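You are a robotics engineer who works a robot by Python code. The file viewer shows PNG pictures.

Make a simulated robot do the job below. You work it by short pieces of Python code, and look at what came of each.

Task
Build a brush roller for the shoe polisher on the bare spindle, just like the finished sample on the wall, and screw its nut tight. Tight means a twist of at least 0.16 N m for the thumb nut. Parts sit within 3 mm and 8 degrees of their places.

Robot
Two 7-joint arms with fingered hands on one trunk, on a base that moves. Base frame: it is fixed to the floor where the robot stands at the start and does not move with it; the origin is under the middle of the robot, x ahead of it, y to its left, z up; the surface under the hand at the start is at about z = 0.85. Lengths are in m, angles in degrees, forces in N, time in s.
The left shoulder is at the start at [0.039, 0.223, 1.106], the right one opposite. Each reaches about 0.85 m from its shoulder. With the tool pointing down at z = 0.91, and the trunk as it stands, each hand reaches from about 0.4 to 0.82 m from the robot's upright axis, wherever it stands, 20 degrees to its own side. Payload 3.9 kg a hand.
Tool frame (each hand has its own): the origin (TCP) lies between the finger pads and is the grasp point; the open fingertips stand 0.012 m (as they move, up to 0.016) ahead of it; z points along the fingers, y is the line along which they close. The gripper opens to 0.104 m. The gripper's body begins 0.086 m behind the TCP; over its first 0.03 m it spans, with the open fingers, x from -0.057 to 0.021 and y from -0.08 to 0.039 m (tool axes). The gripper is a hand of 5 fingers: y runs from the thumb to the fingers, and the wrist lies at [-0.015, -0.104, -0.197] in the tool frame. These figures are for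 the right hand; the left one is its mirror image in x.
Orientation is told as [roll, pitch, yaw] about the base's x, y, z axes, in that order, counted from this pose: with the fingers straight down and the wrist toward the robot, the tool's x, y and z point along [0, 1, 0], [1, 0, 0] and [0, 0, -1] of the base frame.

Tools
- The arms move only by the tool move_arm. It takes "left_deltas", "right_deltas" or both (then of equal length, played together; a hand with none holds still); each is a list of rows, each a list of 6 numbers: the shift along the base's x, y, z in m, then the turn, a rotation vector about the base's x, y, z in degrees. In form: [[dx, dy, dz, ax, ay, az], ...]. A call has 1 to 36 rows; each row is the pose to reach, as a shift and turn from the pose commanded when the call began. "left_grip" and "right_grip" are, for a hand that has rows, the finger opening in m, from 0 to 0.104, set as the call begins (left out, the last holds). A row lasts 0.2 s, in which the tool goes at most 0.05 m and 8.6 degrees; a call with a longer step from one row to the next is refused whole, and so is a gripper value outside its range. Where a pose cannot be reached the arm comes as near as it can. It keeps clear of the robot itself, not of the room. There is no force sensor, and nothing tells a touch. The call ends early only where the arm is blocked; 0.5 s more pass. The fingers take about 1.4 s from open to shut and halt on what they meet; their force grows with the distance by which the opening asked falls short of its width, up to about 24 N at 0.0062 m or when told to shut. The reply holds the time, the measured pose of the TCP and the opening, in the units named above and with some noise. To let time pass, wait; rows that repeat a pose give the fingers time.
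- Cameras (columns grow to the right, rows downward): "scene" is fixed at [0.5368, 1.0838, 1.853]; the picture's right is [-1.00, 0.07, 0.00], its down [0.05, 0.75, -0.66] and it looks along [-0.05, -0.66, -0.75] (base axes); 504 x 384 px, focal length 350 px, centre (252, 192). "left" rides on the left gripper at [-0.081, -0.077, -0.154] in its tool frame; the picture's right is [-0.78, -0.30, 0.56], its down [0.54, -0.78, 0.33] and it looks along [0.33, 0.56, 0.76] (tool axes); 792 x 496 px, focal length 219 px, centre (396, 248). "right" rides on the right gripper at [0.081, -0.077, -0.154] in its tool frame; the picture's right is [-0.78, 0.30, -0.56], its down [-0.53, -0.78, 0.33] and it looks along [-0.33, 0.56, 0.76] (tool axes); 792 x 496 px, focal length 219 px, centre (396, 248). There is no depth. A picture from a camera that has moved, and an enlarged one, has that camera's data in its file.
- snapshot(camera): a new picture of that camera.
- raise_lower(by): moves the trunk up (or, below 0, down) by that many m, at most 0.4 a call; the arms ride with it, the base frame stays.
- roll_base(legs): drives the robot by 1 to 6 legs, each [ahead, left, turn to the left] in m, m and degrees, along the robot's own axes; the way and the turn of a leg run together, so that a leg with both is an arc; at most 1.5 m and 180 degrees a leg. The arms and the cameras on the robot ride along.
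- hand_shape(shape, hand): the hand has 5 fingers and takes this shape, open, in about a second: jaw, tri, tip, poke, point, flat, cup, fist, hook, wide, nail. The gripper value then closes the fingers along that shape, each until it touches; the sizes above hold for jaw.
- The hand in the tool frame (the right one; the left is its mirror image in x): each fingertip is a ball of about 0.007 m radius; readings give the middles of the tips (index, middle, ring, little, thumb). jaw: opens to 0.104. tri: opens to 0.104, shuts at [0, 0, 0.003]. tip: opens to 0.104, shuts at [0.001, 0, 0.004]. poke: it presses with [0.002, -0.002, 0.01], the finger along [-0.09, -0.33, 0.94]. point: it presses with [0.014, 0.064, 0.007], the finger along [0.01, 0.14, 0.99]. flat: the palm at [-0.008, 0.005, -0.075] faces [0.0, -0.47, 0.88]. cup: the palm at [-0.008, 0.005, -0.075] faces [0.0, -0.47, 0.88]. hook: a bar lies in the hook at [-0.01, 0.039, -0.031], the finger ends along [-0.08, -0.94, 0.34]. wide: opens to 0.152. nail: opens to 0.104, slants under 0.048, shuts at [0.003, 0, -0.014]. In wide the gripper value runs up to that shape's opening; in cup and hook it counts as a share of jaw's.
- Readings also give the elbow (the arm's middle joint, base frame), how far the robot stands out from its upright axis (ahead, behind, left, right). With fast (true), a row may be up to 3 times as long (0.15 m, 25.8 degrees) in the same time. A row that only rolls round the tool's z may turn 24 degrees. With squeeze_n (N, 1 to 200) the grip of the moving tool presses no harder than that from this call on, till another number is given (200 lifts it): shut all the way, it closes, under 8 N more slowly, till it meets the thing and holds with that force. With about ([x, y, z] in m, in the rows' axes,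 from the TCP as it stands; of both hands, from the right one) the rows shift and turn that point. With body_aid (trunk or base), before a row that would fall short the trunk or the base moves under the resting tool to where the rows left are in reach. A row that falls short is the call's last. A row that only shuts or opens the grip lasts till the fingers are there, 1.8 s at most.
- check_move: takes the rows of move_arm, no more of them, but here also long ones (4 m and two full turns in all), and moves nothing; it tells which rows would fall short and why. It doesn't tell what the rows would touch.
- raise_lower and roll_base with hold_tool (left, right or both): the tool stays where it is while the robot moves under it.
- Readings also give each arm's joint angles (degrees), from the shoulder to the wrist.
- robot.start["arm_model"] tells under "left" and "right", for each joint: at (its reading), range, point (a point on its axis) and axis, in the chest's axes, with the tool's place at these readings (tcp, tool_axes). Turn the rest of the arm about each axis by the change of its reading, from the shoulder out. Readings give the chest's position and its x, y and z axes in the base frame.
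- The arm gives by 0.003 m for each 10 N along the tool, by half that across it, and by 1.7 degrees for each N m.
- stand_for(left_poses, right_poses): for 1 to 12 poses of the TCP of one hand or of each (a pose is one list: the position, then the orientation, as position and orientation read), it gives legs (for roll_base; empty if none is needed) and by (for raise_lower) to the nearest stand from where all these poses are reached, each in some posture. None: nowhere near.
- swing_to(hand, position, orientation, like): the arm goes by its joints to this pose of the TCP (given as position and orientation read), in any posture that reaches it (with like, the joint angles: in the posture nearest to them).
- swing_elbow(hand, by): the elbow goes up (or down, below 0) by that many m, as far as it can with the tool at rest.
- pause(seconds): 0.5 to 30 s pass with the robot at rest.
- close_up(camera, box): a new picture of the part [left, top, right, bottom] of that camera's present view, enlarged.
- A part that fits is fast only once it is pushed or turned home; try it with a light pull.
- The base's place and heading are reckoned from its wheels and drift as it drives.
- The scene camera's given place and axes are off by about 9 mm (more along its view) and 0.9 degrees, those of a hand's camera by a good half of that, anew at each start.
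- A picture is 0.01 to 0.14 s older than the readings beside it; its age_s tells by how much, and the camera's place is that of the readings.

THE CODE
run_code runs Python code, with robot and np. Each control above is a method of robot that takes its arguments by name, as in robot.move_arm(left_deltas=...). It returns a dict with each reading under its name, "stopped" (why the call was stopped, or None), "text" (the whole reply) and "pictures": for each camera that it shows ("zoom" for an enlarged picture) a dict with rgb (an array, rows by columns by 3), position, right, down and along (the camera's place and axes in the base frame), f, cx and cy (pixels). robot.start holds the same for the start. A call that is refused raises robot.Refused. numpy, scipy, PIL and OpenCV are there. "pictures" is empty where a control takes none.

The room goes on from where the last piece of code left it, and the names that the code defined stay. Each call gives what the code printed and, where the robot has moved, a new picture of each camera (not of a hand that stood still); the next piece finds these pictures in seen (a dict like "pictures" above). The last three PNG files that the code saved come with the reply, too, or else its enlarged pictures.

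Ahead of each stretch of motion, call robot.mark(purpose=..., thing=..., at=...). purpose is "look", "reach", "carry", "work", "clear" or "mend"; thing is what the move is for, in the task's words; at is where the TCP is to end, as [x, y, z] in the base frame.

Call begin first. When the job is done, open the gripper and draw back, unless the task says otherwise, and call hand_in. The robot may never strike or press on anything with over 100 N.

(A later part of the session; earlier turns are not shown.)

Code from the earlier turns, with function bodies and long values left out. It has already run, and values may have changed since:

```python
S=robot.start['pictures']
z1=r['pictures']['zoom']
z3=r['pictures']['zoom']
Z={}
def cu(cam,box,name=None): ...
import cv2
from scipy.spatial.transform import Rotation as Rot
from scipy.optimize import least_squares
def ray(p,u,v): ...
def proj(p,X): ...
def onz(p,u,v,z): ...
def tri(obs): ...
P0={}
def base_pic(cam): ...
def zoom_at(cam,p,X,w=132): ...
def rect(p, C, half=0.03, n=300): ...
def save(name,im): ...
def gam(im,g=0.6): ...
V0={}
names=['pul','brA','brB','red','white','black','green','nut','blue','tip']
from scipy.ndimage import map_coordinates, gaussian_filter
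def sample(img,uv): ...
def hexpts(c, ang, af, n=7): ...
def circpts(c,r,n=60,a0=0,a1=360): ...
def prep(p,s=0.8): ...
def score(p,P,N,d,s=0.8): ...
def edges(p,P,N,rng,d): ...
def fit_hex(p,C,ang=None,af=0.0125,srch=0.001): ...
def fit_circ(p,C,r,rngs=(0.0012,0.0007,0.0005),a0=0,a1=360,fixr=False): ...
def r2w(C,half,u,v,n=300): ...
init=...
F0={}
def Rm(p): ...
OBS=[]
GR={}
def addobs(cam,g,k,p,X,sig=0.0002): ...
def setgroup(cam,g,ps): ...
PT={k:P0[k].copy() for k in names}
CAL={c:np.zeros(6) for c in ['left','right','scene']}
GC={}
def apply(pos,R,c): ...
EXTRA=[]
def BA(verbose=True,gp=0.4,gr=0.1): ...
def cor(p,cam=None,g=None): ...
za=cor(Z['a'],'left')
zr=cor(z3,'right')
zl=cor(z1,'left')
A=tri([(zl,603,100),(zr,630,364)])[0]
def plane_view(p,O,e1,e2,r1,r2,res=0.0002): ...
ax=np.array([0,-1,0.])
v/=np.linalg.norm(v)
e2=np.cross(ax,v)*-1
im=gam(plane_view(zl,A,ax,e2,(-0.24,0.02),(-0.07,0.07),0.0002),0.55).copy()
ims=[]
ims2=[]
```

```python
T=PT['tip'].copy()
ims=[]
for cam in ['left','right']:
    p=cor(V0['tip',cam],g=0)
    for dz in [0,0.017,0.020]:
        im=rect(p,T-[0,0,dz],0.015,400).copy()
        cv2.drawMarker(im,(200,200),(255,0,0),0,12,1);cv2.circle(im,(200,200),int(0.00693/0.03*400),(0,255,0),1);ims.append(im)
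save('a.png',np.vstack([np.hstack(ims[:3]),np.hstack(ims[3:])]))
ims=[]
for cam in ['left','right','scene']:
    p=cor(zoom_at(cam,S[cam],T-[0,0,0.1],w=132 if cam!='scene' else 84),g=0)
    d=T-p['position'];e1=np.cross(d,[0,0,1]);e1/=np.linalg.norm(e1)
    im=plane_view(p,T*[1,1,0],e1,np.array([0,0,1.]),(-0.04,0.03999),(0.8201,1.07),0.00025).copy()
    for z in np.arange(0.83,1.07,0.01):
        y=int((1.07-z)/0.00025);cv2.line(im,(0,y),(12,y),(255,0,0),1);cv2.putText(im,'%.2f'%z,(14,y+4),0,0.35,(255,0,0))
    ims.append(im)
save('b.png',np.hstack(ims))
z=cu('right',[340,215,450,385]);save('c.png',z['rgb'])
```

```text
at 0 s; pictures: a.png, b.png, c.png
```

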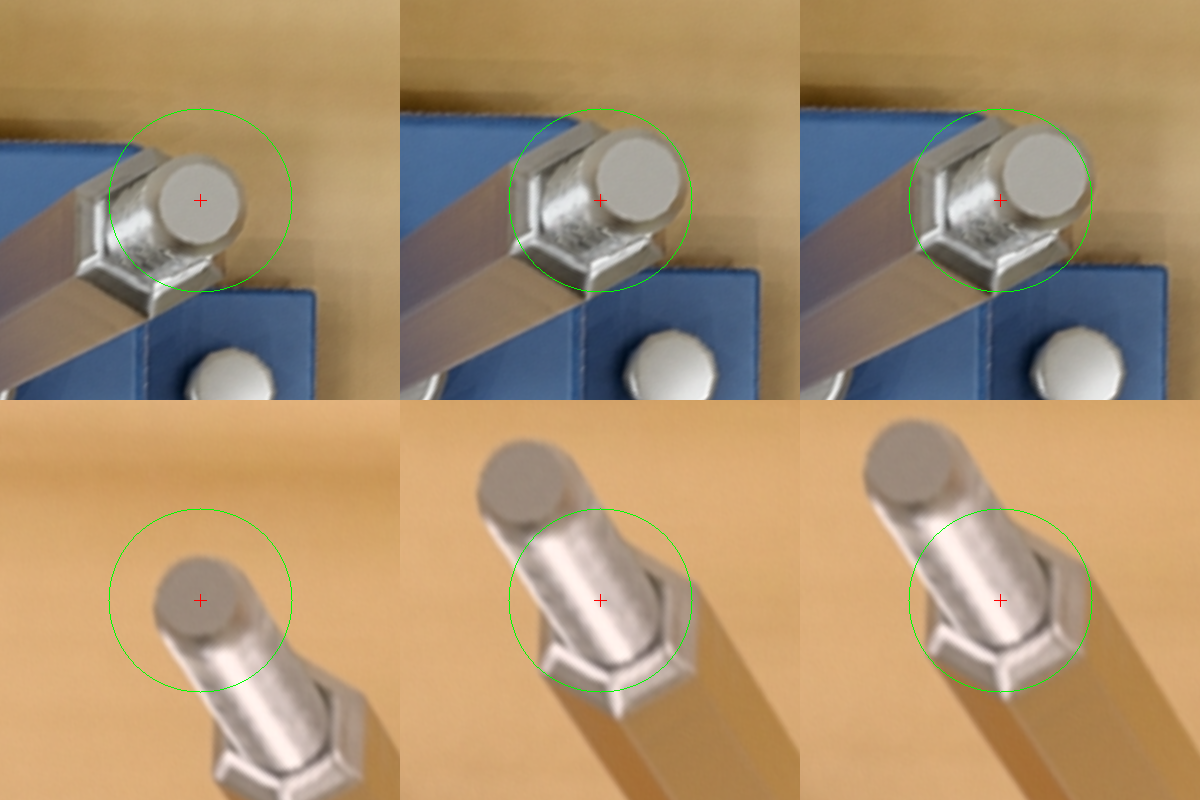

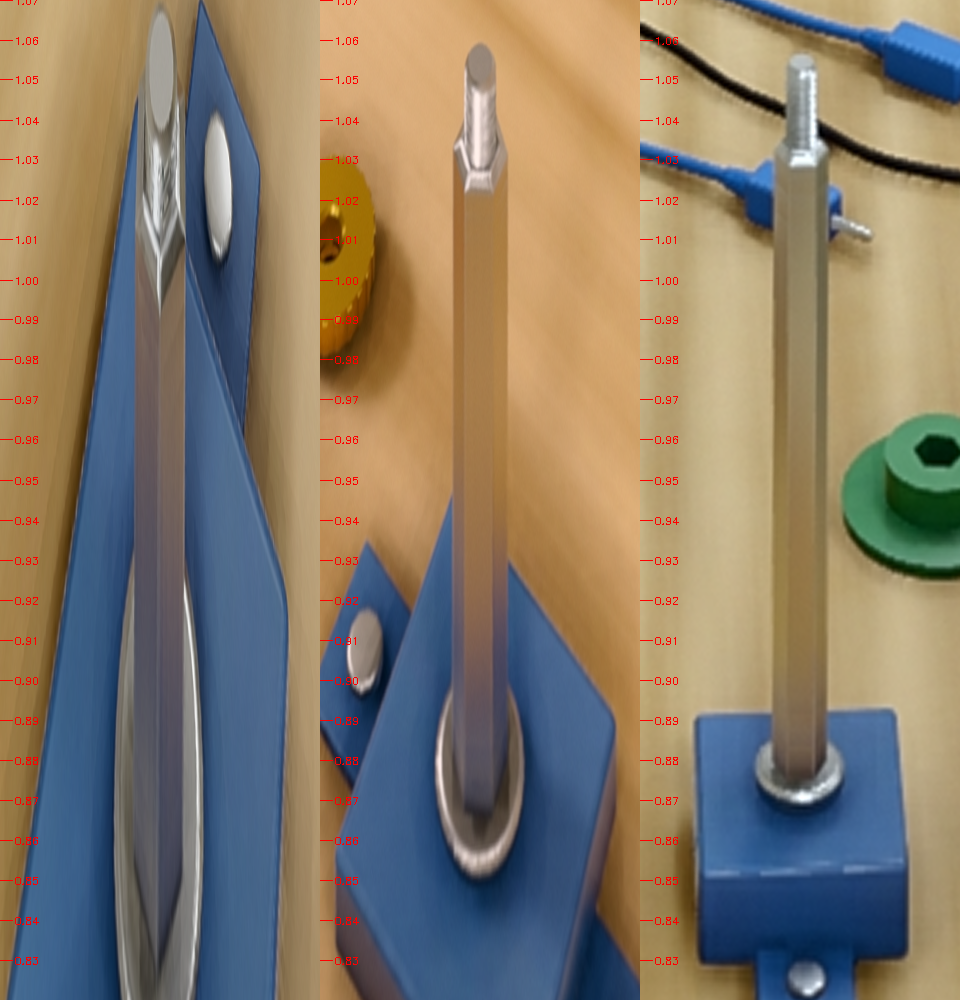

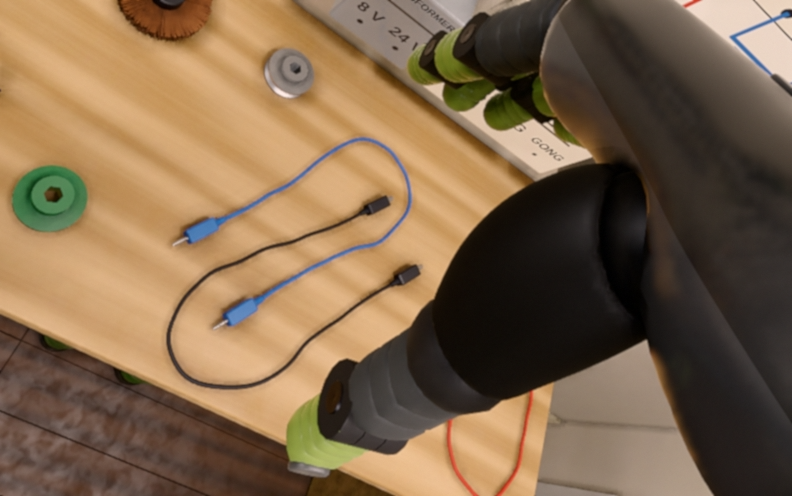

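```python
a=cu('left',[590,30,792,200],'tl');b=cu('right',[350,170,460,260],'tr')
```

```text
at 0 s; pictures: 048_zoom.png, 049_zoom.png
```

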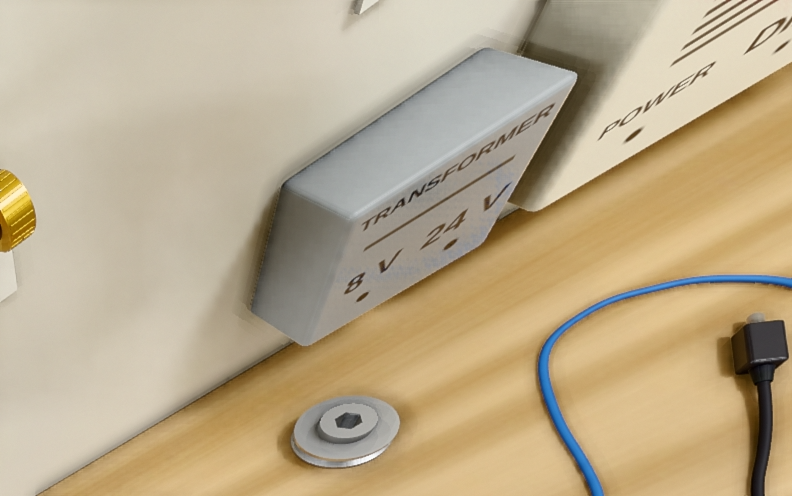

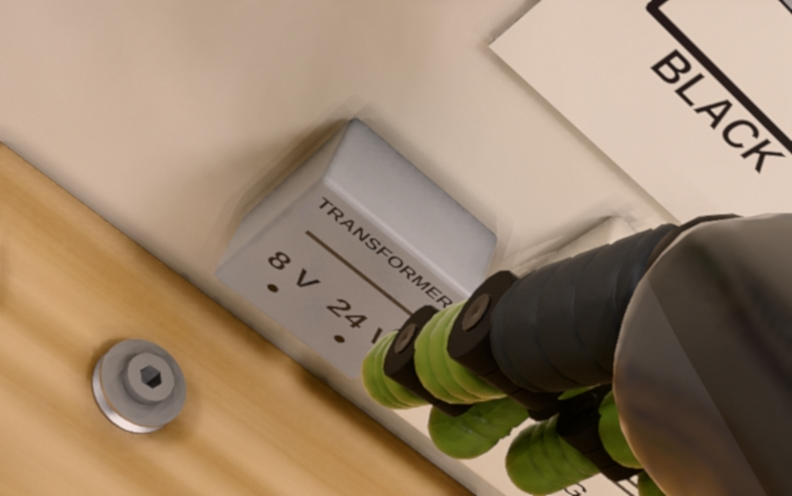

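```python
tl=cor(Z['tl'],'left',0);tr=cor(Z['tr'],'right',0)
print('8V',tri([(tl,363,297),(tr,273,288)]),'24V',tri([(tl,451,244),(tr,339,339)]))
print('bottom front corner',tri([(tl,305,346),(tr,215,274)]))
print('top front corner',tri([(tl,352,217),(tr,323,181)]))
print('top wall corner',tri([(tl,283,184),(tr,351,118)]))
print('table back edge',onz(tl,42,494,0.85),onz(tl,290,343,0.85))
s2=cor(Z['sc2'],'scene',0)
print('bracket',tri([(za,212,424),(s2,292,279)]),tri([(za,122,176),(s2,146,214)]),tri([(za,212,424),(s2,286,210)]))
R0=np.array([[0,1,0],[1,0,0],[0,0,-1.]]).T
def Rori(o): return Rot.from_euler('xyz',o,degrees=True).as_matrix()@R0
print(robot.stand_for(right_poses=[[0.646,-0.40,0.86,0,0,0],[0.646,-0.40,0.86,0,0,-30],[0.646,-0.40,0.86,0,0,30],[0.469,-0.15,1.09,0,0,0],[0.469,-0.15,1.09,0,0,60]])['text'])
cur=np.array(robot.start['right_position'])
for yaw in [-60,-30,0,30,60]:
    rows=[list(np.array([0.6,-0.39,0.95])-cur)+[0,0,yaw],list(np.array([0.646,-0.40,0.86])-cur)+[0,0,yaw],list(np.array([0.5,-0.25,1.09])-cur)+[0,0,yaw+20],list(np.array([0.469,-0.15,1.09])-cur)+[0,0,yaw+28],list(np.array([0.469,-0.15,0.99])-cur)+[0,0,yaw+28]]
    print(yaw,robot.check_move(right_deltas=rows)['text'])
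```

```text
8V (array([ 0.6832, -0.4178,  0.9504]), [0.1, 0.1]) 24V (array([ 0.6824, -0.4637,  0.9503]), [0.2, 0.2])
bottom front corner (array([ 0.6864, -0.3923,  0.9273]), [0.2, 0.2])
top front corner (array([ 0.6868, -0.3937,  1.0315]), [0.8, 0.8])
top wall corner (array([ 0.731 , -0.3923,  1.0337]), [1.0, 1.0])
table back edge [ 0.7343 -0.236   0.85  ] [ 0.7336 -0.4342  0.85  ]
bracket (array([0.6427, 0.0099, 1.2044]), [17.5, 17.5]) (array([ 0.7381, -0.0094,  1.2409]), [0.5, 0.5]) (array([ 0.6297, -0.0052,  1.2417]), [0.1, 0.1])
legs: [[0.075, -0.075, 0.0]]
by: 0.0
-60 every row is in reach
right fingertips at the last pose, as now bent (base frame): [[0.52, -0.175, 0.988], [0.512, -0.19, 0.987], [0.503, -0.204, 0.991], [0.493, -0.216, 1.01], [0.418, -0.118, 0.989]]
-30 every row is in reach
right fingertips at the last pose, as now bent (base frame): [[0.526, -0.145, 0.988], [0.526, -0.162, 0.987], [0.526, -0.179, 0.991], [0.523, -0.194, 1.01], [0.409, -0.147, 0.989]]
0 every row is in reach
right fingertips at the last pose, as now bent (base frame): [[0.516, -0.117, 0.988], [0.525, -0.131, 0.987], [0.533, -0.146, 0.991], [0.538, -0.161, 1.01], [0.415, -0.177, 0.989]]
30 right hand would fall short: row 1, 2, 3, 4, 5 (row 1: joint 1, 7 at its end (1 is at the shoulder); short by 0.154 m and 12.0 degrees; another posture of the arm reaches the last pose; with body_aid the robot looks for a place from which the rows are in reach)
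right fingertips at the last pose, as now bent (base frame): [[0.493, -0.097, 0.988], [0.508, -0.105, 0.987], [0.523, -0.114, 0.991], [0.534, -0.124, 1.01], [0.436, -0.199, 0.989]]
60 right hand would fall short: row 1, 2, 3, 4, 5 (row 1: joint 7 at its end (1 is at the shoulder); short by 0.255 m and 37.0 degrees; another posture of the arm reaches the last pose; with body_aid the robot looks for a place from which the rows are in reach)
right fingertips at the last pose, as now bent (base frame): [[0.464, -0.091, 0.988], [0.481, -0.091, 0.987], [0.498, -0.091, 0.991], [0.513, -0.094, 1.01], [0.466, -0.208, 0.989]]
at 0 s; pictures: scene
```

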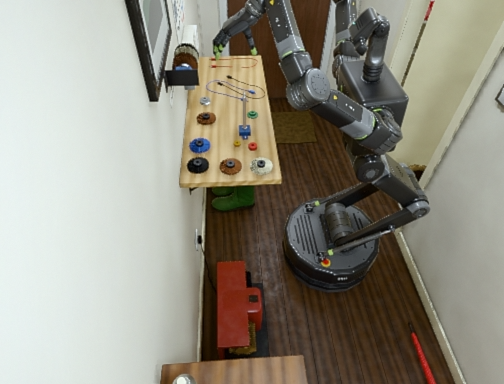

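```python
tc=np.array(robot.start['right_position'])
z=cor(cu('scene',[200,0,300,76]),'scene',0)
im=gam(plane_view(z,tc+[0,0.006,0],np.array([-1.,0,0]),np.array([0,0,1.]),(-0.1,0.2),(-0.03,0.22),0.0003),0.6).copy()
for a in np.arange(-0.1,0.2,0.02):
    x=int((a+0.1)/0.0003);cv2.line(im,(x,0),(x,im.shape[0]),(0,90,255),1);cv2.putText(im,'%d'%round(-a*1e3),(x+2,12),0,0.4,(255,0,0))
for b in np.arange(-0.02,0.22,0.02):
    y=int((0.22-b)/0.0003);cv2.line(im,(0,y),(im.shape[1],y),(0,90,255),1);cv2.putText(im,'%d'%round(b*1e3),(2,y-2),0,0.4,(255,0,0))
save('a.png',im)
z=cu('left',[250,170,450,400]);save('b.png',gam(z['rgb']))
```

```text
at 0 s; pictures: a.png, b.png
```

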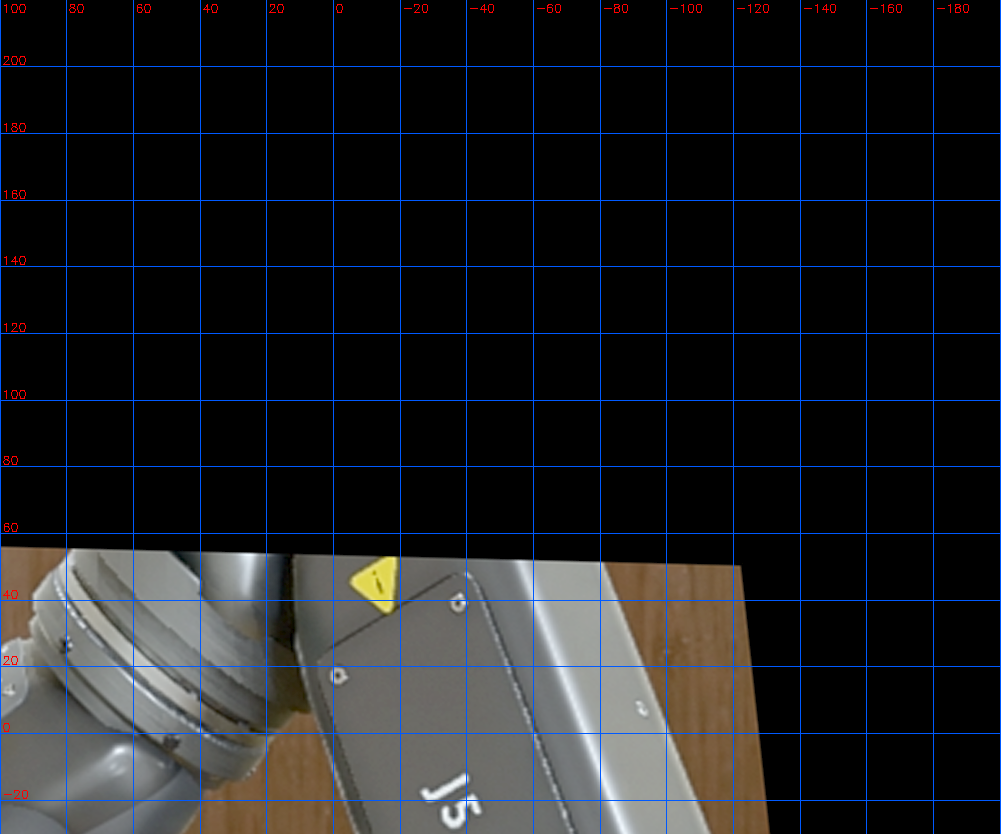

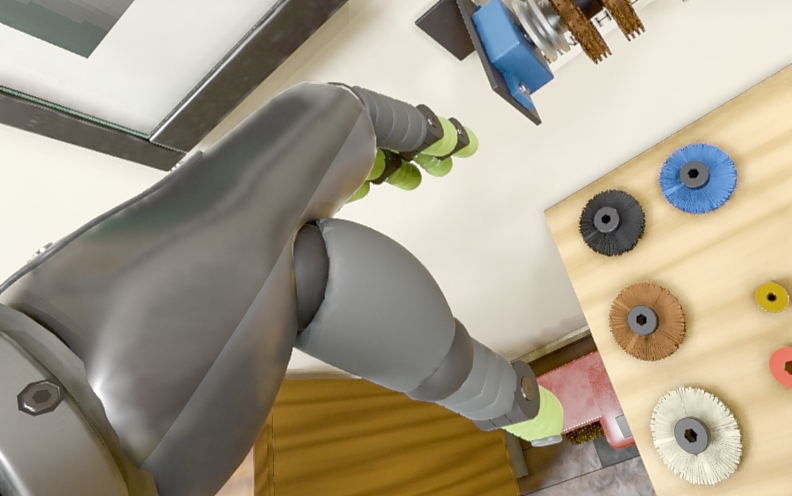

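```python
tc=np.array(robot.start['left_position'])
def side(z,tc,xr=(-0.1,0.2),zr=(-0.03,0.22),res=0.0003,step=0.02,e=np.array([-1.,0,0])):
    im=gam(plane_view(z,tc,e,np.array([0,0,1.]),xr,zr,res),0.6).copy();o=im.copy()
    for a in np.arange(xr[0],xr[1],step):
        x=int((a-xr[0])/res);cv2.line(o,(x,0),(x,im.shape[0]),(0,90,255),1);cv2.putText(im,'%d'%round(-a*1e3),(x+2,12),0,0.4,(255,0,0))
    for b in np.arange(np.ceil(zr[0]/step)*step,zr[1],step):
        y=int((zr[1]-b)/res);cv2.line(o,(0,y),(im.shape[1],y),(0,90,255),1);cv2.putText(im,'%d'%round(b*1e3),(2,y-2),0,0.4,(255,0,0))
    return (0.7*im+0.3*o).astype(np.uint8)
save('a.png',side(z:=cor(cu('scene',[200,0,300,76]),'scene',0),tc+[0,0.01,0],(-0.1,0.16),(-0.05,0.16)))
```

```text
at 0 s; pictures: a.png
```

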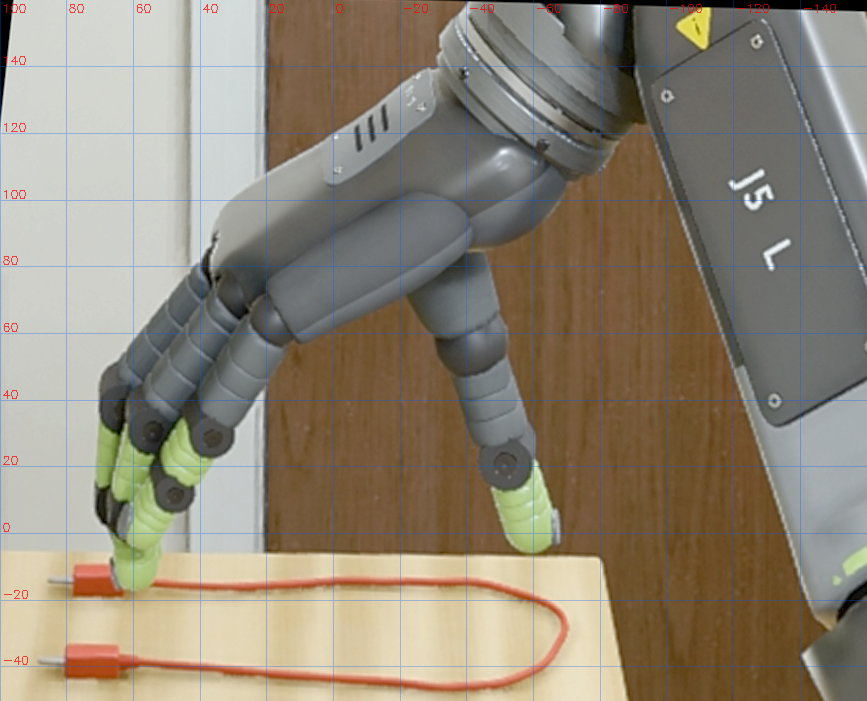

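```python
from scipy.interpolate import CubicSpline, PchipInterpolator
from scipy.spatial.transform import Slerp
def Rz(a): return Rot.from_euler('z',a,degrees=True).as_matrix()
def RT(yaw,lean=0,hand='right'):
    # lean>0: wrist leans to the little-finger side
    s=1 if hand=='right' else -1
    return Rz(yaw)@R0@Rot.from_euler('y',s*lean,degrees=True).as_matrix()
print('wrist dir for lean 8 (tool -z in world, yaw0):',-RT(0,8)[:,2])
CMD={h:(np.array(robot.start[h+'_position']),Rori(robot.start[h+'_orientation'])) for h in ['left','right']}
LAST=robot.start
def meas(h,r=None):
    r=r or LAST;return np.array(r[h+'_position']),Rori(r[h+'_orientation'])
def path(h,way,v=0.036,w=6.5,n=None,ease=True):
    p0,Ra=CMD[h]
    P=np.array([p0]+[np.array(a,float) for a,b in way]);W=np.array([np.zeros(3)]+[Rot.from_matrix(b@Ra.T).as_rotvec(degrees=True) for a,b in way])
    d=np.maximum(np.linalg.norm(np.diff(P,axis=0),axis=1)/v,np.linalg.norm(np.diff(W,axis=0),axis=1)/w)+1e-6
    s=np.r_[0,np.cumsum(d)];f=PchipInterpolator(s,np.c_[P-p0,W])
    N=n or max(2,int(np.ceil(s[-1]*(1.25 if ease else 1))))
    while True:
        t=np.arange(1,N+1)/N
        if ease:
            tt=np.linspace(0,1,401);vel=np.minimum(1,np.minimum(tt/0.2+0.15,(1-tt)/0.25+0.1));c=np.r_[0,np.cumsum(vel[1:]+vel[:-1])];t=np.interp(t,tt,c/c[-1])
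        rows=f(t*s[-1]);dd=np.diff(np.vstack([np.zeros(6),rows]),axis=0)
        if np.linalg.norm(dd[:,:3],axis=1).max()<0.049 and np.linalg.norm(dd[:,3:],axis=1).max()<8.4: break
        N+=1
    return rows
def show(r,hs=('right',)):
    print('t',r['clock'],'stopped',r['stopped'],'base',r['robot x, y, heading'],'chest',r['chest position'])
    for h in hs:
        p,R=meas(h,r);print(h,p,r[h+'_orientation'],'open',r[h+'_opening'],'err mm',((p-CMD[h][0])*1e3).round(1),'deg',Rot.from_matrix(R@CMD[h][1].T).as_rotvec(degrees=True).round(2),'J',r[h+'_joint angles'],'elbow',r[h+'_elbow'])
    ex=[l for l in r['text'].split('\n') if not l.startswith(('left_','right_','clock','trunk travel','robot x','stands out','chest'))]
    if ex: print(ex)
def play(rows,**kw):
    global LAST
    a={h+'_deltas':np.asarray(rw).tolist() for h,rw in rows.items()}
    r=robot.move_arm(**a,**kw);LAST=r
    for h,rw in rows.items():
        CMD[h]=(CMD[h][0]+rw[-1][:3],Rot.from_rotvec(rw[-1][3:],degrees=True).as_matrix()@CMD[h][1])
    show(r,list(rows));return r
def go(h,way,grip=None,hold=0,sq=None,**kw):
    rows=path(h,way,**kw)
    if hold: rows=np.vstack([rows]+[rows[-1]]*hold)
    k={}
    if grip is not None:k[h+'_grip']=grip
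    if sq is not None:k['squeeze_n']=sq
    return play({h:rows},**k)
def chk(h,way):
    p0,Ra=CMD[h]
    rows=[list(np.array(a)-p0)+list(Rot.from_matrix(b@Ra.T).as_rotvec(degrees=True)) for a,b in way]
    return robot.check_move(**{h+'_deltas':rows})['text'].split('\n')[0]
for yaw in [-60,-70,-80]:
    print(yaw,chk('right',[([0.59,-0.39,0.93],RT(yaw,8)),([0.646,-0.40,0.863],RT(yaw,8)),([0.59,-0.39,0.93],RT(yaw,8)),([0.469,-0.15,1.11],RT(yaw+28,8)),([0.469,-0.15,0.99],RT(yaw+28,8))]))
sl=cor(S['left'],'left',0)
im=rect(sl,[0.58,-0.45,0.852],0.16,800).copy()
for a in np.arange(-0.16,0.161,0.04):
    i=int((0.16-a)/0.32*800);cv2.putText(im,'%.2f'%(0.58+a),(2,i),0,0.5,(255,0,0));cv2.putText(im,'%.2f'%(-0.45+a),(i,790),0,0.5,(255,0,0))
save('a.png',im)
```

```text
wrist dir for lean 8 (tool -z in world, yaw0): [-0.     -0.1392  0.9903]
-60 every row is in reach
-70 every row is in reach
-80 right hand would fall short: row 2, 4 (row 2: joint 1, 2 at its end (1 is at the shoulder); short by 0.011 m and 0.0 degrees; another posture of the arm reaches the last pose; with body_aid the robot looks for a place from which the rows are in reach)
at 0 s; pictures: scene, a.png
```

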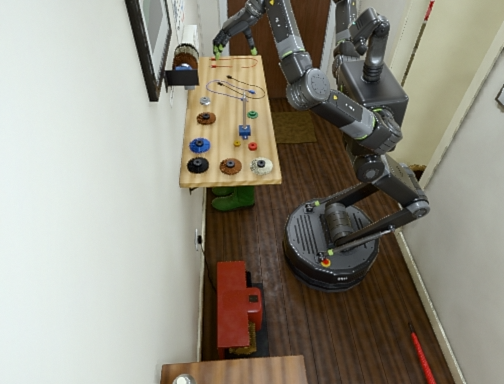

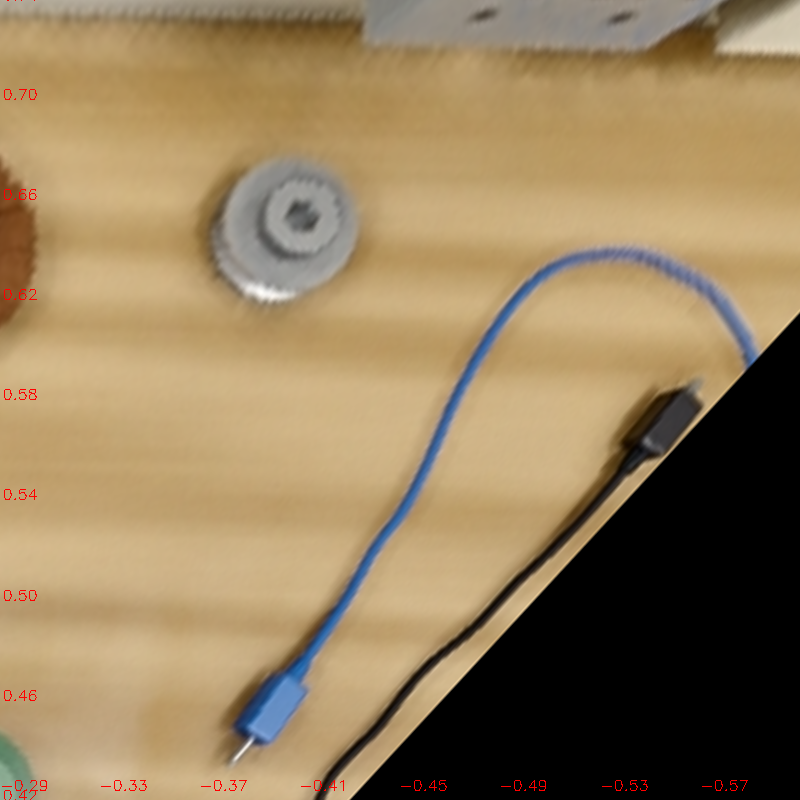

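```python
robot.mark(purpose='reach',thing='grey pulley',at=[0.646,-0.400,0.865])
r=robot.hand_shape(shape='tri',hand='right');print(r['right_fingertips'],r['right_opening'])
r=go('right',[([0.50,-0.385,1.06],RT(-42,5)),([0.605,-0.405,0.915],RT(-65,8))],grip=0.076)
print(r['right_fingertips'])
```

```text
[[0.0085, 0.0579, 0.0028], [-0.0098, 0.0583, 0.0045], [-0.0253, -0.0071, -0.0529], [-0.0365, -0.0088, -0.0553], [-0.0005, -0.0581, 0.0021]] 0.1017
t 5.3 stopped None base [-0.0057, 0.0029, -0.1] chest [0.0009, -0.0022, 1.1103]
right [ 0.6037 -0.4051  0.9159] [7.7, -0.2, -65.0] open 0.0744 err mm [-1.3 -0.1  0.9] deg [-0.31  0.19 -0.  ] J [-50.5, 140.2, 34.2, 85.0, -101.2, 63.0, -67.7] elbow [0.2613, -0.4252, 1.2419]
["right joints allow a turn about the tool's z of: [40.0, -60.0]"]
[[0.0092, 0.0452, 0.0042], [-0.0085, 0.0449, 0.0036], [-0.025, -0.0077, -0.0547], [-0.0361, -0.008, -0.0624], [-0.0002, -0.0455, 0.003]]
at 5 s; pictures: scene, right
```

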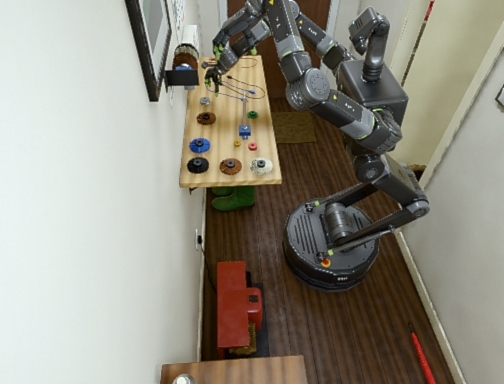

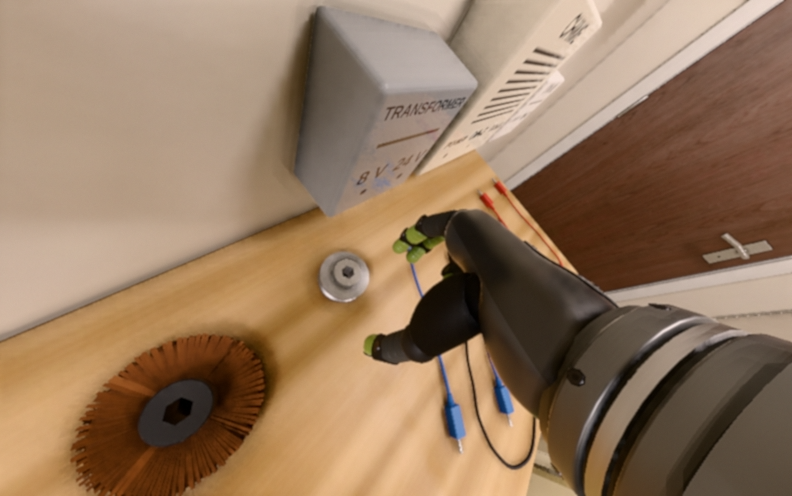

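```python
ANG={'pul':32.2,'brA':21.6,'brB':32.6,'red':24.4,'white':23.7,'black':37.5,'green':50.3,'blue':59}
def blob(p,X,n=14):
    # dark dot centroid near the projection of X; returns pixel
    u,v=proj(p,X)[0]
    for it in range(3):
        i,j=int(round(v)),int(round(u));g=p['rgb'][i-n:i+n,j-n:j+n].astype(float).sum(2)
        w=np.clip((np.median(g)*0.5+g.min()*0.5)-g,0,None);yy,xx=np.mgrid[i-n:i+n,j-n:j+n]
        u,v=(w*(xx+.5)).sum()/w.sum(),(w*(yy+.5)).sum()/w.sum()
    return u,v
def addpix(cam,g,k,p,u,v,sig=0.0003):
    OBS.append((cam,g,k,np.array([(u-p['cx'])/p['f'],(v-p['cy'])/p['f']]),sig))
def observe(cam,g,ks,srch=0.003,w=132):
    b=robot.snapshot(camera=cam)['pictures'][cam];b['cam']=cam;setgroup(cam,g,[b]);bc=cor(b,cam,g);ims=[]
    for k in ks:
        z=zoom_at(cam,bc,PT[k],w);zc=cor(z,cam,g)
        f=fit_hex(zc,PT[k],ANG[k],0.0124,srch);u,v=proj(zc,f['c'])[0];addpix(cam,g,k,z,u,v,0.00015)
        print(k,'d mm',((f['c']-PT[k])*1e3).round(1),'ang %.1f af %.2f rms %.3f'%(f['ang'],f['af']*1e3,f['rms']))
        im=gam(rect(zc,f['c'],0.03,300)).copy();drawhex(im,f,0.03,300);ims.append(im)
    if ims: save('obs.png',np.hstack(ims))
    return b
def drawhex(im,f,half,n,C=None):
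    C=f['c'] if C is None else C
    a=np.radians(f['ang']+60*np.arange(6));X=f['c'][:2]+f['af']/np.sqrt(3)*np.c_[np.cos(a),np.sin(a)]-C[:2]
    for x,y in X: cv2.circle(im,(int(round((half-y)/2/half*n-.5)),int(round((half-x)/2/half*n-.5))),1,(255,0,0),-1)
PT['d8']=np.array([0.6832,-0.4178,0.9504]);PT['d24']=np.array([0.6824,-0.4637,0.9503])
for k,a,b in [('d8',(363,297),(273,288)),('d24',(451,244),(339,339))]:
    u,v=blob(tl,onz(tl,*a,0.95),10);addpix('left',0,k,Z['tl'],u,v);print(u,v)
    u,v=blob(tr,onz(tr,*b,0.95),10);addpix('right',0,k,Z['tr'],u,v);print(u,v)
b=observe('right',1,['pul','brA'])
z=zoom_at('right',cor(b,'right',1),PT['d8']);zc=cor(z,'right',1)
print(proj(zc,PT['d8']),proj(zc,PT['d24']));save('a.png',z['rgb'])
zs=cu('scene',[180,30,280,130]);save('b.png',gam(zs['rgb']))
```

```text
362.13713167113127 296.6013805893262
272.7789588553876 288.17730983752324
450.5697528933375 244.42357418413096
339.3944600938967 339.03089201877935
pul d mm [-0.3 -1.6  0. ] ang 32.4 af 12.35 rms 0.027
brA d mm [-0.1 -2.7  0. ] ang 21.9 af 12.36 rms 0.006
[[396.6769 247.4345]] [[616.22   151.7931]]
at 5 s; pictures: obs.png, a.png, b.png
```

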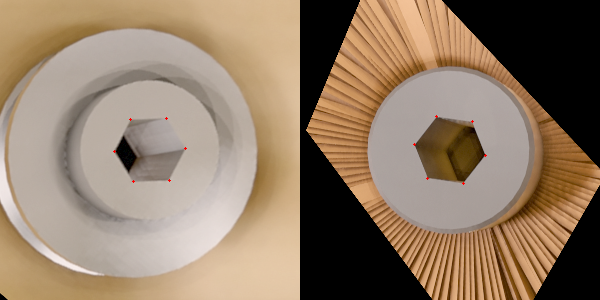

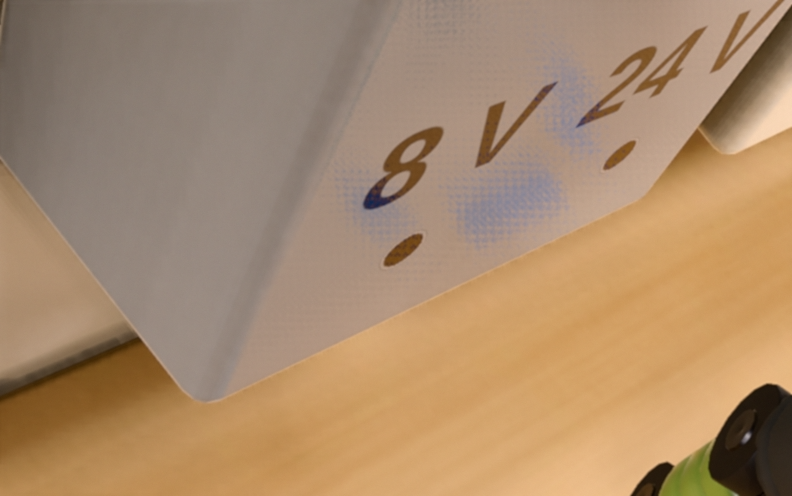

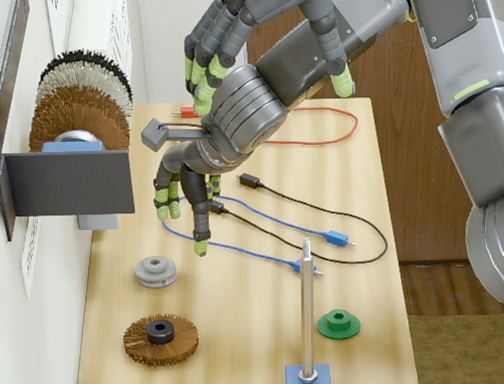

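```python
addpix('right',1,'d8',z,403.5,249.8);addpix('right',1,'d24',z,619.3,155.5)
BA()
def tips(h,r=None):
    r=r or LAST;p,R=meas(h,r);return p+np.array(r[h+'_fingertips'])@R.T
def overlay_tips(zc,h,im=None,idx=(0,1,4)):
    im=gam(zc['rgb']).copy() if im is None else im
    for X in tips(h)[list(idx)]:
        u,v=proj(zc,X)[0];rad=0.007*zc['f']/((X-zc['position'])@zc['along'])
        cv2.circle(im,(int(u),int(v)),int(rad),(255,0,0),1);cv2.circle(im,(int(u),int(v)),1,(255,0,0),-1)
    return im
z=cu('right',[310,215,470,375]);save('a.png',overlay_tips(cor(z,'right',1),'right'))
z=cu('scene',[190,60,250,110]);save('b.png',overlay_tips(cor(z,'scene',0),'right'))
z=zoom_at('left',cor(S['left'],'left',0),meas('right')[0],132);save('c.png',overlay_tips(cor(z,'left',0),'right'))
```

```text
left [ 3.22 -0.47 -4.01 -0.49 -0.08  0.12] [1.73 1.47 1.84 0.15 0.14 0.15]
right [-2.26 -0.92 -2.92  0.21  0.55 -0.5 ] [1.48 1.39 1.81 0.13 0.13 0.15]
scene [-5.61  9.95  9.25  0.08  0.58  0.29] [3.62 2.77 3.79 0.09 0.11 0.14]
('left', 0) [ 0.06 -0.01 -0.07 -0.05 -0.01  0.01]
('right', 0) [-0.04  0.02  0.02  0.01  0.06 -0.03]
('right', 1) [-0.   -0.04 -0.07  0.01 -0.   -0.02]
black [0.6703 0.0531 0.8747] [1.7 1.7 2.2]
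blue [ 0.6648 -0.0687  0.8745] [1.5 1.5 2.2]
brA [ 0.638  -0.2571  0.874 ] [1.2 1.2 2.2]
brB [0.5394 0.0697 0.8745] [1.6 1.6 2.2]
d24 [ 0.682  -0.4654  0.9478] [1.2 1.1 2.3]
d8 [ 0.6831 -0.4193  0.9478] [1.2 1.1 2.3]
green [ 0.4214 -0.2772  0.8632] [1.1 1.2 2.3]
nut [ 0.5057 -0.0649  0.8636] [1.4 1.5 2.3]
pul [ 0.6451 -0.4014  0.8695] [1.1 1.1 2.3]
red [ 0.4404 -0.0434  0.864 ] [1.4 1.5 2.2]
tip [ 0.4675 -0.1506  1.0525] [1.2 1.2 2.2]
white [0.4167 0.0764 0.8743] [1.6 1.7 2.2]
rms 0.19027308530650125
at 5 s; pictures: a.png, b.png, c.png
```

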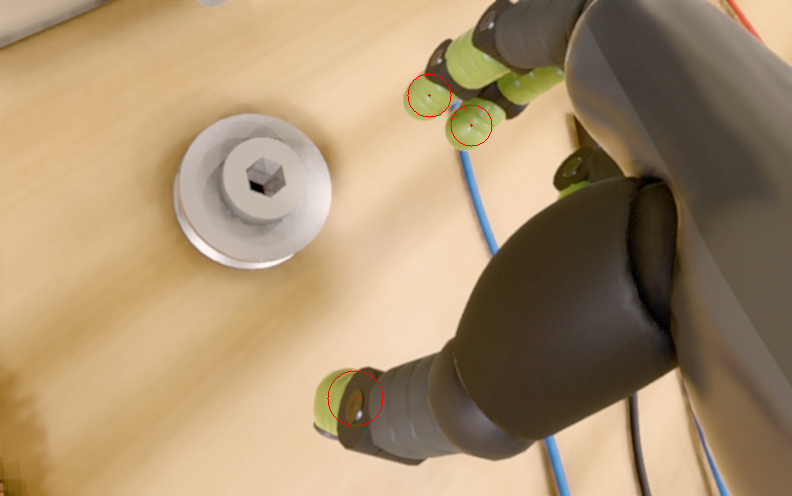

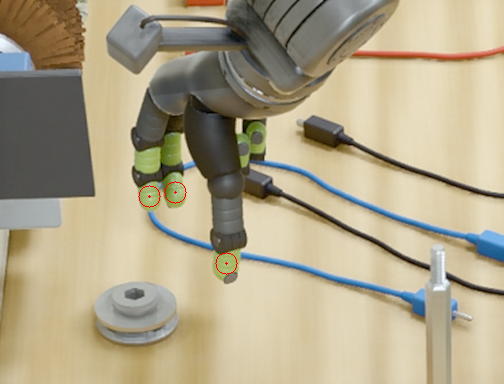

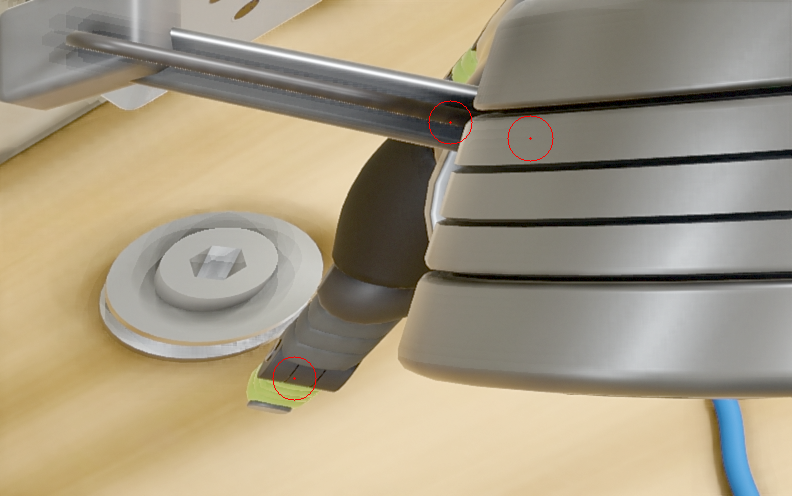

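```python
def anchor(h,k=0.7):
    p,R=meas(h);e=Rot.from_matrix(R@CMD[h][1].T).as_rotvec()
    CMD[h]=(CMD[h][0]+k*(p-CMD[h][0]),Rot.from_rotvec(k*e).as_matrix()@CMD[h][1])
anchor('right')
Rg=RT(-65,8)
tg=np.array([PT['pul'][0],PT['pul'][1],0.858])-Rg@np.array([0.0003,0.0006,0.0035]);print(tg)
robot.mark(purpose='reach',thing='grey pulley',at=tg.tolist())
r=go('right',[(tg+[-0.011,-0.004,0.022],Rg),(tg,Rg)],v=0.018)
print(r['right_fingertips'],tips('right'))
b=observe('right',2,['pul','brA'])
z=cu('right',[330,215,470,355]);save('a.png',overlay_tips(cor(z,'right',2),'right'))
z=cu('scene',[180,70,240,116]);save('b.png',overlay_tips(cor(z,'scene',0),'right'))
```

```text
[ 0.6441 -0.4012  0.8614]
t 6.8 stopped None base [-0.0057, 0.0029, -0.1] chest [0.0007, -0.0022, 1.1118]
right [ 0.644  -0.4013  0.8641] [7.7, -0.2, -65.0] open 0.0743 err mm [-0.1 -0.1  2.7] deg [-0.31  0.19 -0.  ] J [-62.6, 145.7, 36.8, 72.0, -100.7, 58.1, -68.9] elbow [0.3015, -0.3964, 1.1972]
["right joints allow a turn about the tool's z of: [10.0, -60.0]"]
[[0.0092, 0.0452, 0.0042], [-0.0085, 0.0449, 0.0036], [-0.025, -0.0077, -0.0547], [-0.0361, -0.008, -0.0624], [-0.0002, -0.0455, 0.003]] [[ 0.6719 -0.4382  0.8613]
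 [ 0.6558 -0.4454  0.8596]
 [ 0.6116 -0.4077  0.9149]
 [ 0.6005 -0.4125  0.9211]
 [ 0.625  -0.36    0.8609]]
pul d mm [ 0.1 -0.8  0. ] ang 32.5 af 12.75 rms 0.017
brA d mm [ 0.1 -0.6  0. ] ang 25.3 af 12.05 rms 0.057
at 7 s; pictures: scene, right, obs.png, a.png, b.png
```

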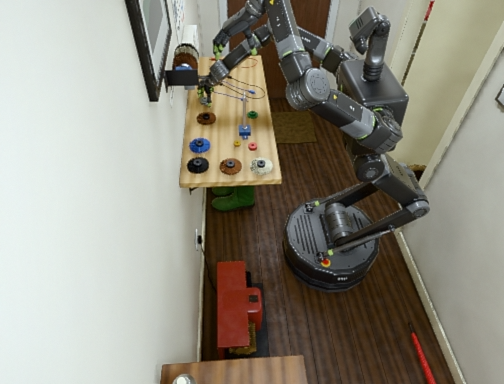

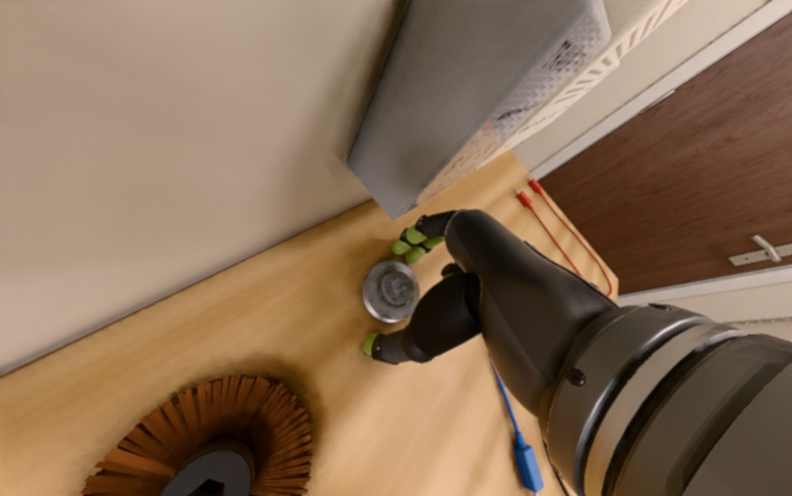

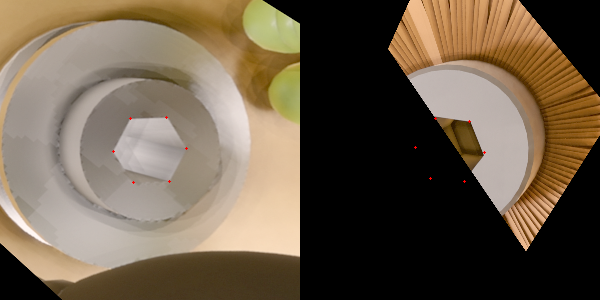

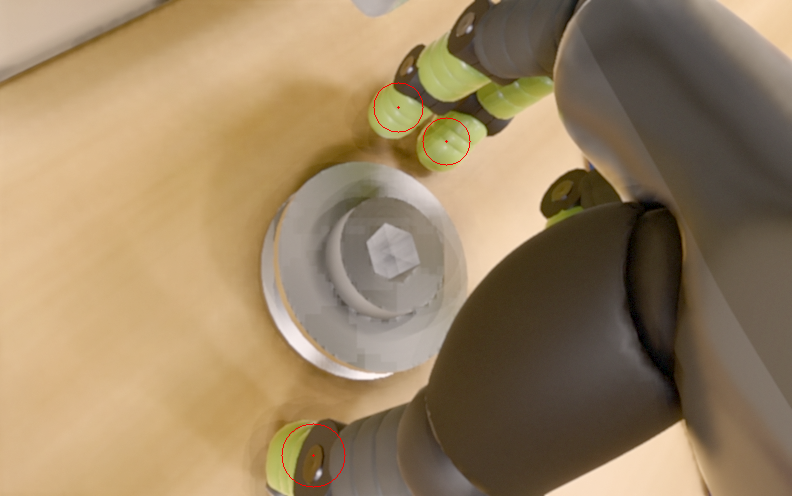

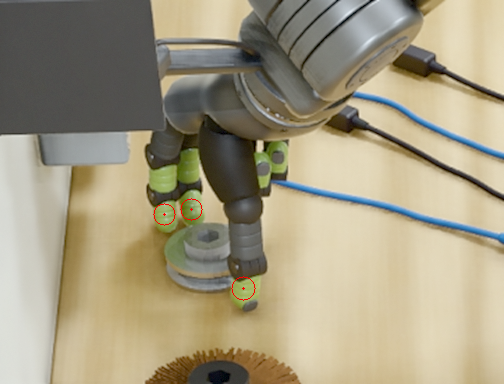

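```python
OBS[:]=[o for o in OBS if not(o[1]==2 and o[2]=='brA')]
z=zoom_at('right',cor(b,'right',2),PT['d8']);zc=cor(z,'right',2)
print(proj(zc,PT['d8']),proj(zc,PT['d24']));save('a.png',z['rgb'])
def toolR(p,h):
    # tool rotation from nominal camera axes
    M=Rm(p);return M@CAMR[h].T
CAMR={h:Rori(robot.start[h+'_orientation']).T@Rm(S[h]) for h in ['left','right']}
print(CAMR)
for g in [0,1,2]: print(g,GR['right',g][0],Rot.from_matrix(GR['right',g][1]@CAMR['right'].T@R0.T).as_euler('xyz',degrees=True))
BA()
zz=zoom_at('right',cor(b,'right',2),PT['pul']);zc=cor(zz,'right',2)
print(fit_circ(zc,PT['pul'],0.014))
for cam,g in [('left',0),('right',0)]:
    print(fit_circ(cor(V0['pul',cam],cam,g),PT['pul']-[0,0,0.0075],0.026))
print(fit_circ(zc,PT['pul']-[0,0,0.0075],0.026,a0=-60,a1=120))
r=robot.snapshot(camera='right');print(r['text'])
```

```text
[[397.2405 248.3876]] [[591.6118 135.5777]]
{'left': array([[-0.7759,  0.5353,  0.3338],
       [-0.2955, -0.7759,  0.5574],
       [ 0.5574,  0.3338,  0.7602]]), 'right': array([[-0.7743, -0.5367, -0.3352],
       [ 0.2967, -0.7758,  0.5568],
       [-0.5589,  0.3317,  0.76  ]])}
0 [ 0.2802 -0.2762  1.4259] [ 0.2  0.1 -0.1]
1 [ 0.6248 -0.3095  1.0785] [  7.9707  -0.1689 -65.0465]
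2 [ 0.6647 -0.3061  1.0259] [  7.9779  -0.2078 -65.0224]
left [ 3.38 -0.52 -4.12 -0.47 -0.07  0.13] [1.72 1.47 1.84 0.15 0.14 0.14]
right [-2.22 -0.71 -2.94  0.21  0.56 -0.47] [1.48 1.36 1.81 0.13 0.13 0.15]
scene [-5.84  9.7   9.58  0.08  0.59  0.31] [3.61 2.76 3.67 0.09 0.11 0.14]
('left', 0) [ 0.06 -0.01 -0.07 -0.05 -0.01  0.01]
('right', 0) [-0.04  0.02  0.02  0.01  0.06 -0.04]
('right', 1) [ 0.1  -0.16 -0.05  0.04  0.02 -0.02]
('right', 2) [-0.1   0.13 -0.02 -0.03 -0.02  0.  ]
black [0.6703 0.0528 0.8748] [1.7 1.6 2.2]
blue [ 0.6648 -0.069   0.8746] [1.4 1.4 2.2]
brA [ 0.6379 -0.2574  0.8741] [1.2 1.2 2.2]
brB [0.5394 0.0694 0.8746] [1.6 1.6 2.2]
d24 [ 0.6819 -0.4656  0.948 ] [1.1 1.  2.3]
d8 [ 0.683  -0.4196  0.9479] [1.1 1.1 2.3]
green [ 0.4214 -0.2774  0.8634] [1.1 1.2 2.3]
nut [ 0.5057 -0.0652  0.8637] [1.4 1.4 2.3]
pul [ 0.6449 -0.4017  0.8697] [1.  1.1 2.3]
red [ 0.4405 -0.0437  0.8642] [1.4 1.4 2.2]
tip [ 0.4675 -0.1508  1.0526] [1.2 1.2 2.2]
white [0.4168 0.0761 0.8744] [1.6 1.6 2.2]
rms 0.1871087425148051
{'c': array([ 0.6448, -0.4018,  0.8697]), 'r': np.float64(0.01406364768596727), 'rms': np.float64(0.04100338728226305)}
{'c': array([ 0.6448, -0.4014,  0.8622]), 'r': np.float64(0.02604594314983298), 'rms': np.float64(0.03219892719885374)}
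{'c': array([ 0.6443, -0.4015,  0.8622]), 'r': np.float64(0.026157262409088534), 'rms': np.float64(0.06369724017828915)}
{'c': array([ 0.6451, -0.4013,  0.8622]), 'r': np.float64(0.02596920379512968), 'rms': np.float64(0.04315273403904044)}
taken
at 7 s; pictures: a.png
```

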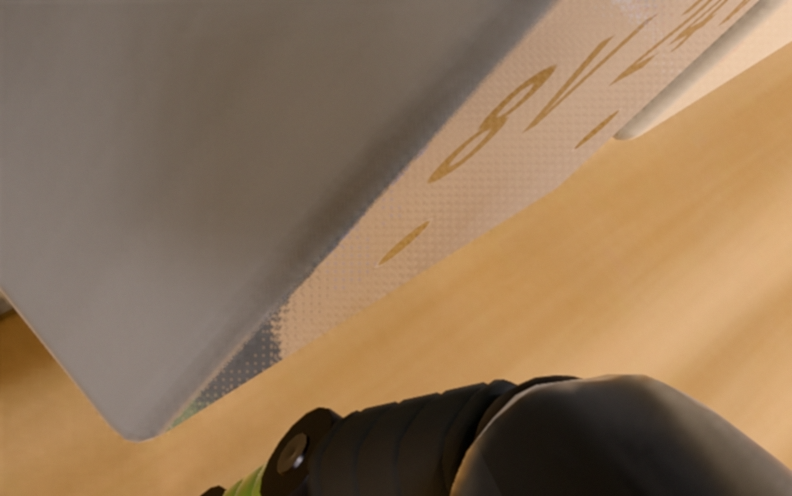

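```python
zr_=cor(cu('right',[330,215,470,355]),'right',2);zs_=cor(cu('scene',[180,70,240,116]),'scene',0)
tp=tips('right')
for nm,i,a,bb in [('index',0,(394,113),(165,221)),('middle',1,(442,147),(192,215)),('thumb',4,(298,460),(244,297))]:
    X,e=tri([(zr_,*a),(zs_,*bb)]);print(nm,X,e,(X-tp[i])*1e3)
p=zs_;d=PT['pul']-p['position'];e1=np.cross(d,[0,0,1]);e1/=np.linalg.norm(e1)
im=gam(cv2.resize(zs_['rgb'][170:330,130:290],None,fx=5,fy=5,interpolation=cv2.INTER_CUBIC)).copy()
for dz,rr in [(0,0.014),(0.0075,0.026),(0.022,0.026)]:
    P,N=circpts(PT['pul']-[0,0,dz],rr,40)
    for u,v in (proj(p,P)-[130,170])*5: cv2.circle(im,(int(u),int(v)),1,(255,0,0),-1)
save('a.png',im)
```

```text
index [ 0.6715 -0.4387  0.857 ] [0.3, 0.3] [-0.3865 -0.5562 -4.3148]
middle [ 0.6555 -0.4445  0.8567] [0.4, 0.4] [-0.2735  0.8931 -2.8241]
thumb [ 0.6253 -0.358   0.8565] [0.1, 0.1] [ 0.3694  1.9946 -4.4561]
at 7 s; pictures: a.png
```

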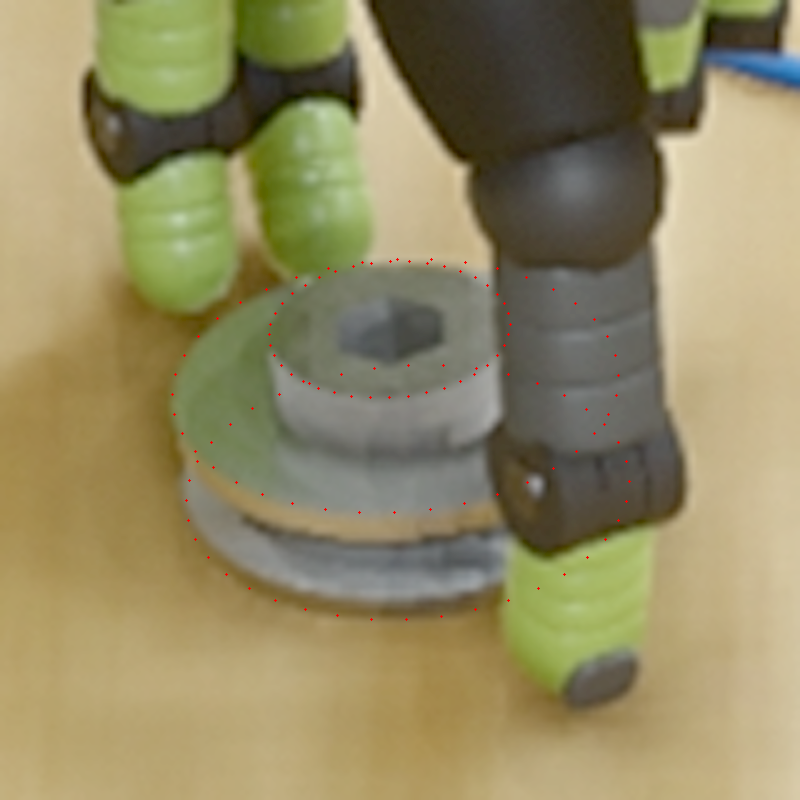

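```python
robot.mark(purpose='reach',thing='grey pulley',at=[0.644,-0.4013,0.864])
r=play({'right':np.array([[0,0,0.0015,0,0,0],[0,0,0.0015,0,0,0]])},right_grip=0.0,squeeze_n=12)
print(r['right_fingertips'])
z=cu('right',[330,215,470,355]);save('a.png',overlay_tips(cor(z,'right'),'right'))
z=cu('scene',[185,80,230,114]);save('b.png',overlay_tips(cor(z,'scene',0),'right'))
```

```text
t 7.8 stopped None base [-0.0057, 0.0029, -0.1] chest [0.0012, -0.0025, 1.1117]
right [ 0.6442 -0.4009  0.8642] [7.9, 0.2, -65.1] open 0.0554 err mm [0.1 0.3 1.3] deg [ 0.14  0.18 -0.1 ] J [-62.4, 145.5, 36.9, 72.1, -100.4, 58.0, -69.1] elbow [0.302, -0.399, 1.1968]
["right joints allow a turn about the tool's z of: [10.0, -60.0]"]
[[0.009, 0.0308, 0.0035], [-0.0092, 0.0352, 0.0026], [-0.025, -0.0077, -0.0547], [-0.0361, -0.008, -0.0624], [0.0005, -0.0365, 0.0032]]
at 8 s; pictures: scene, right, a.png, b.png
```

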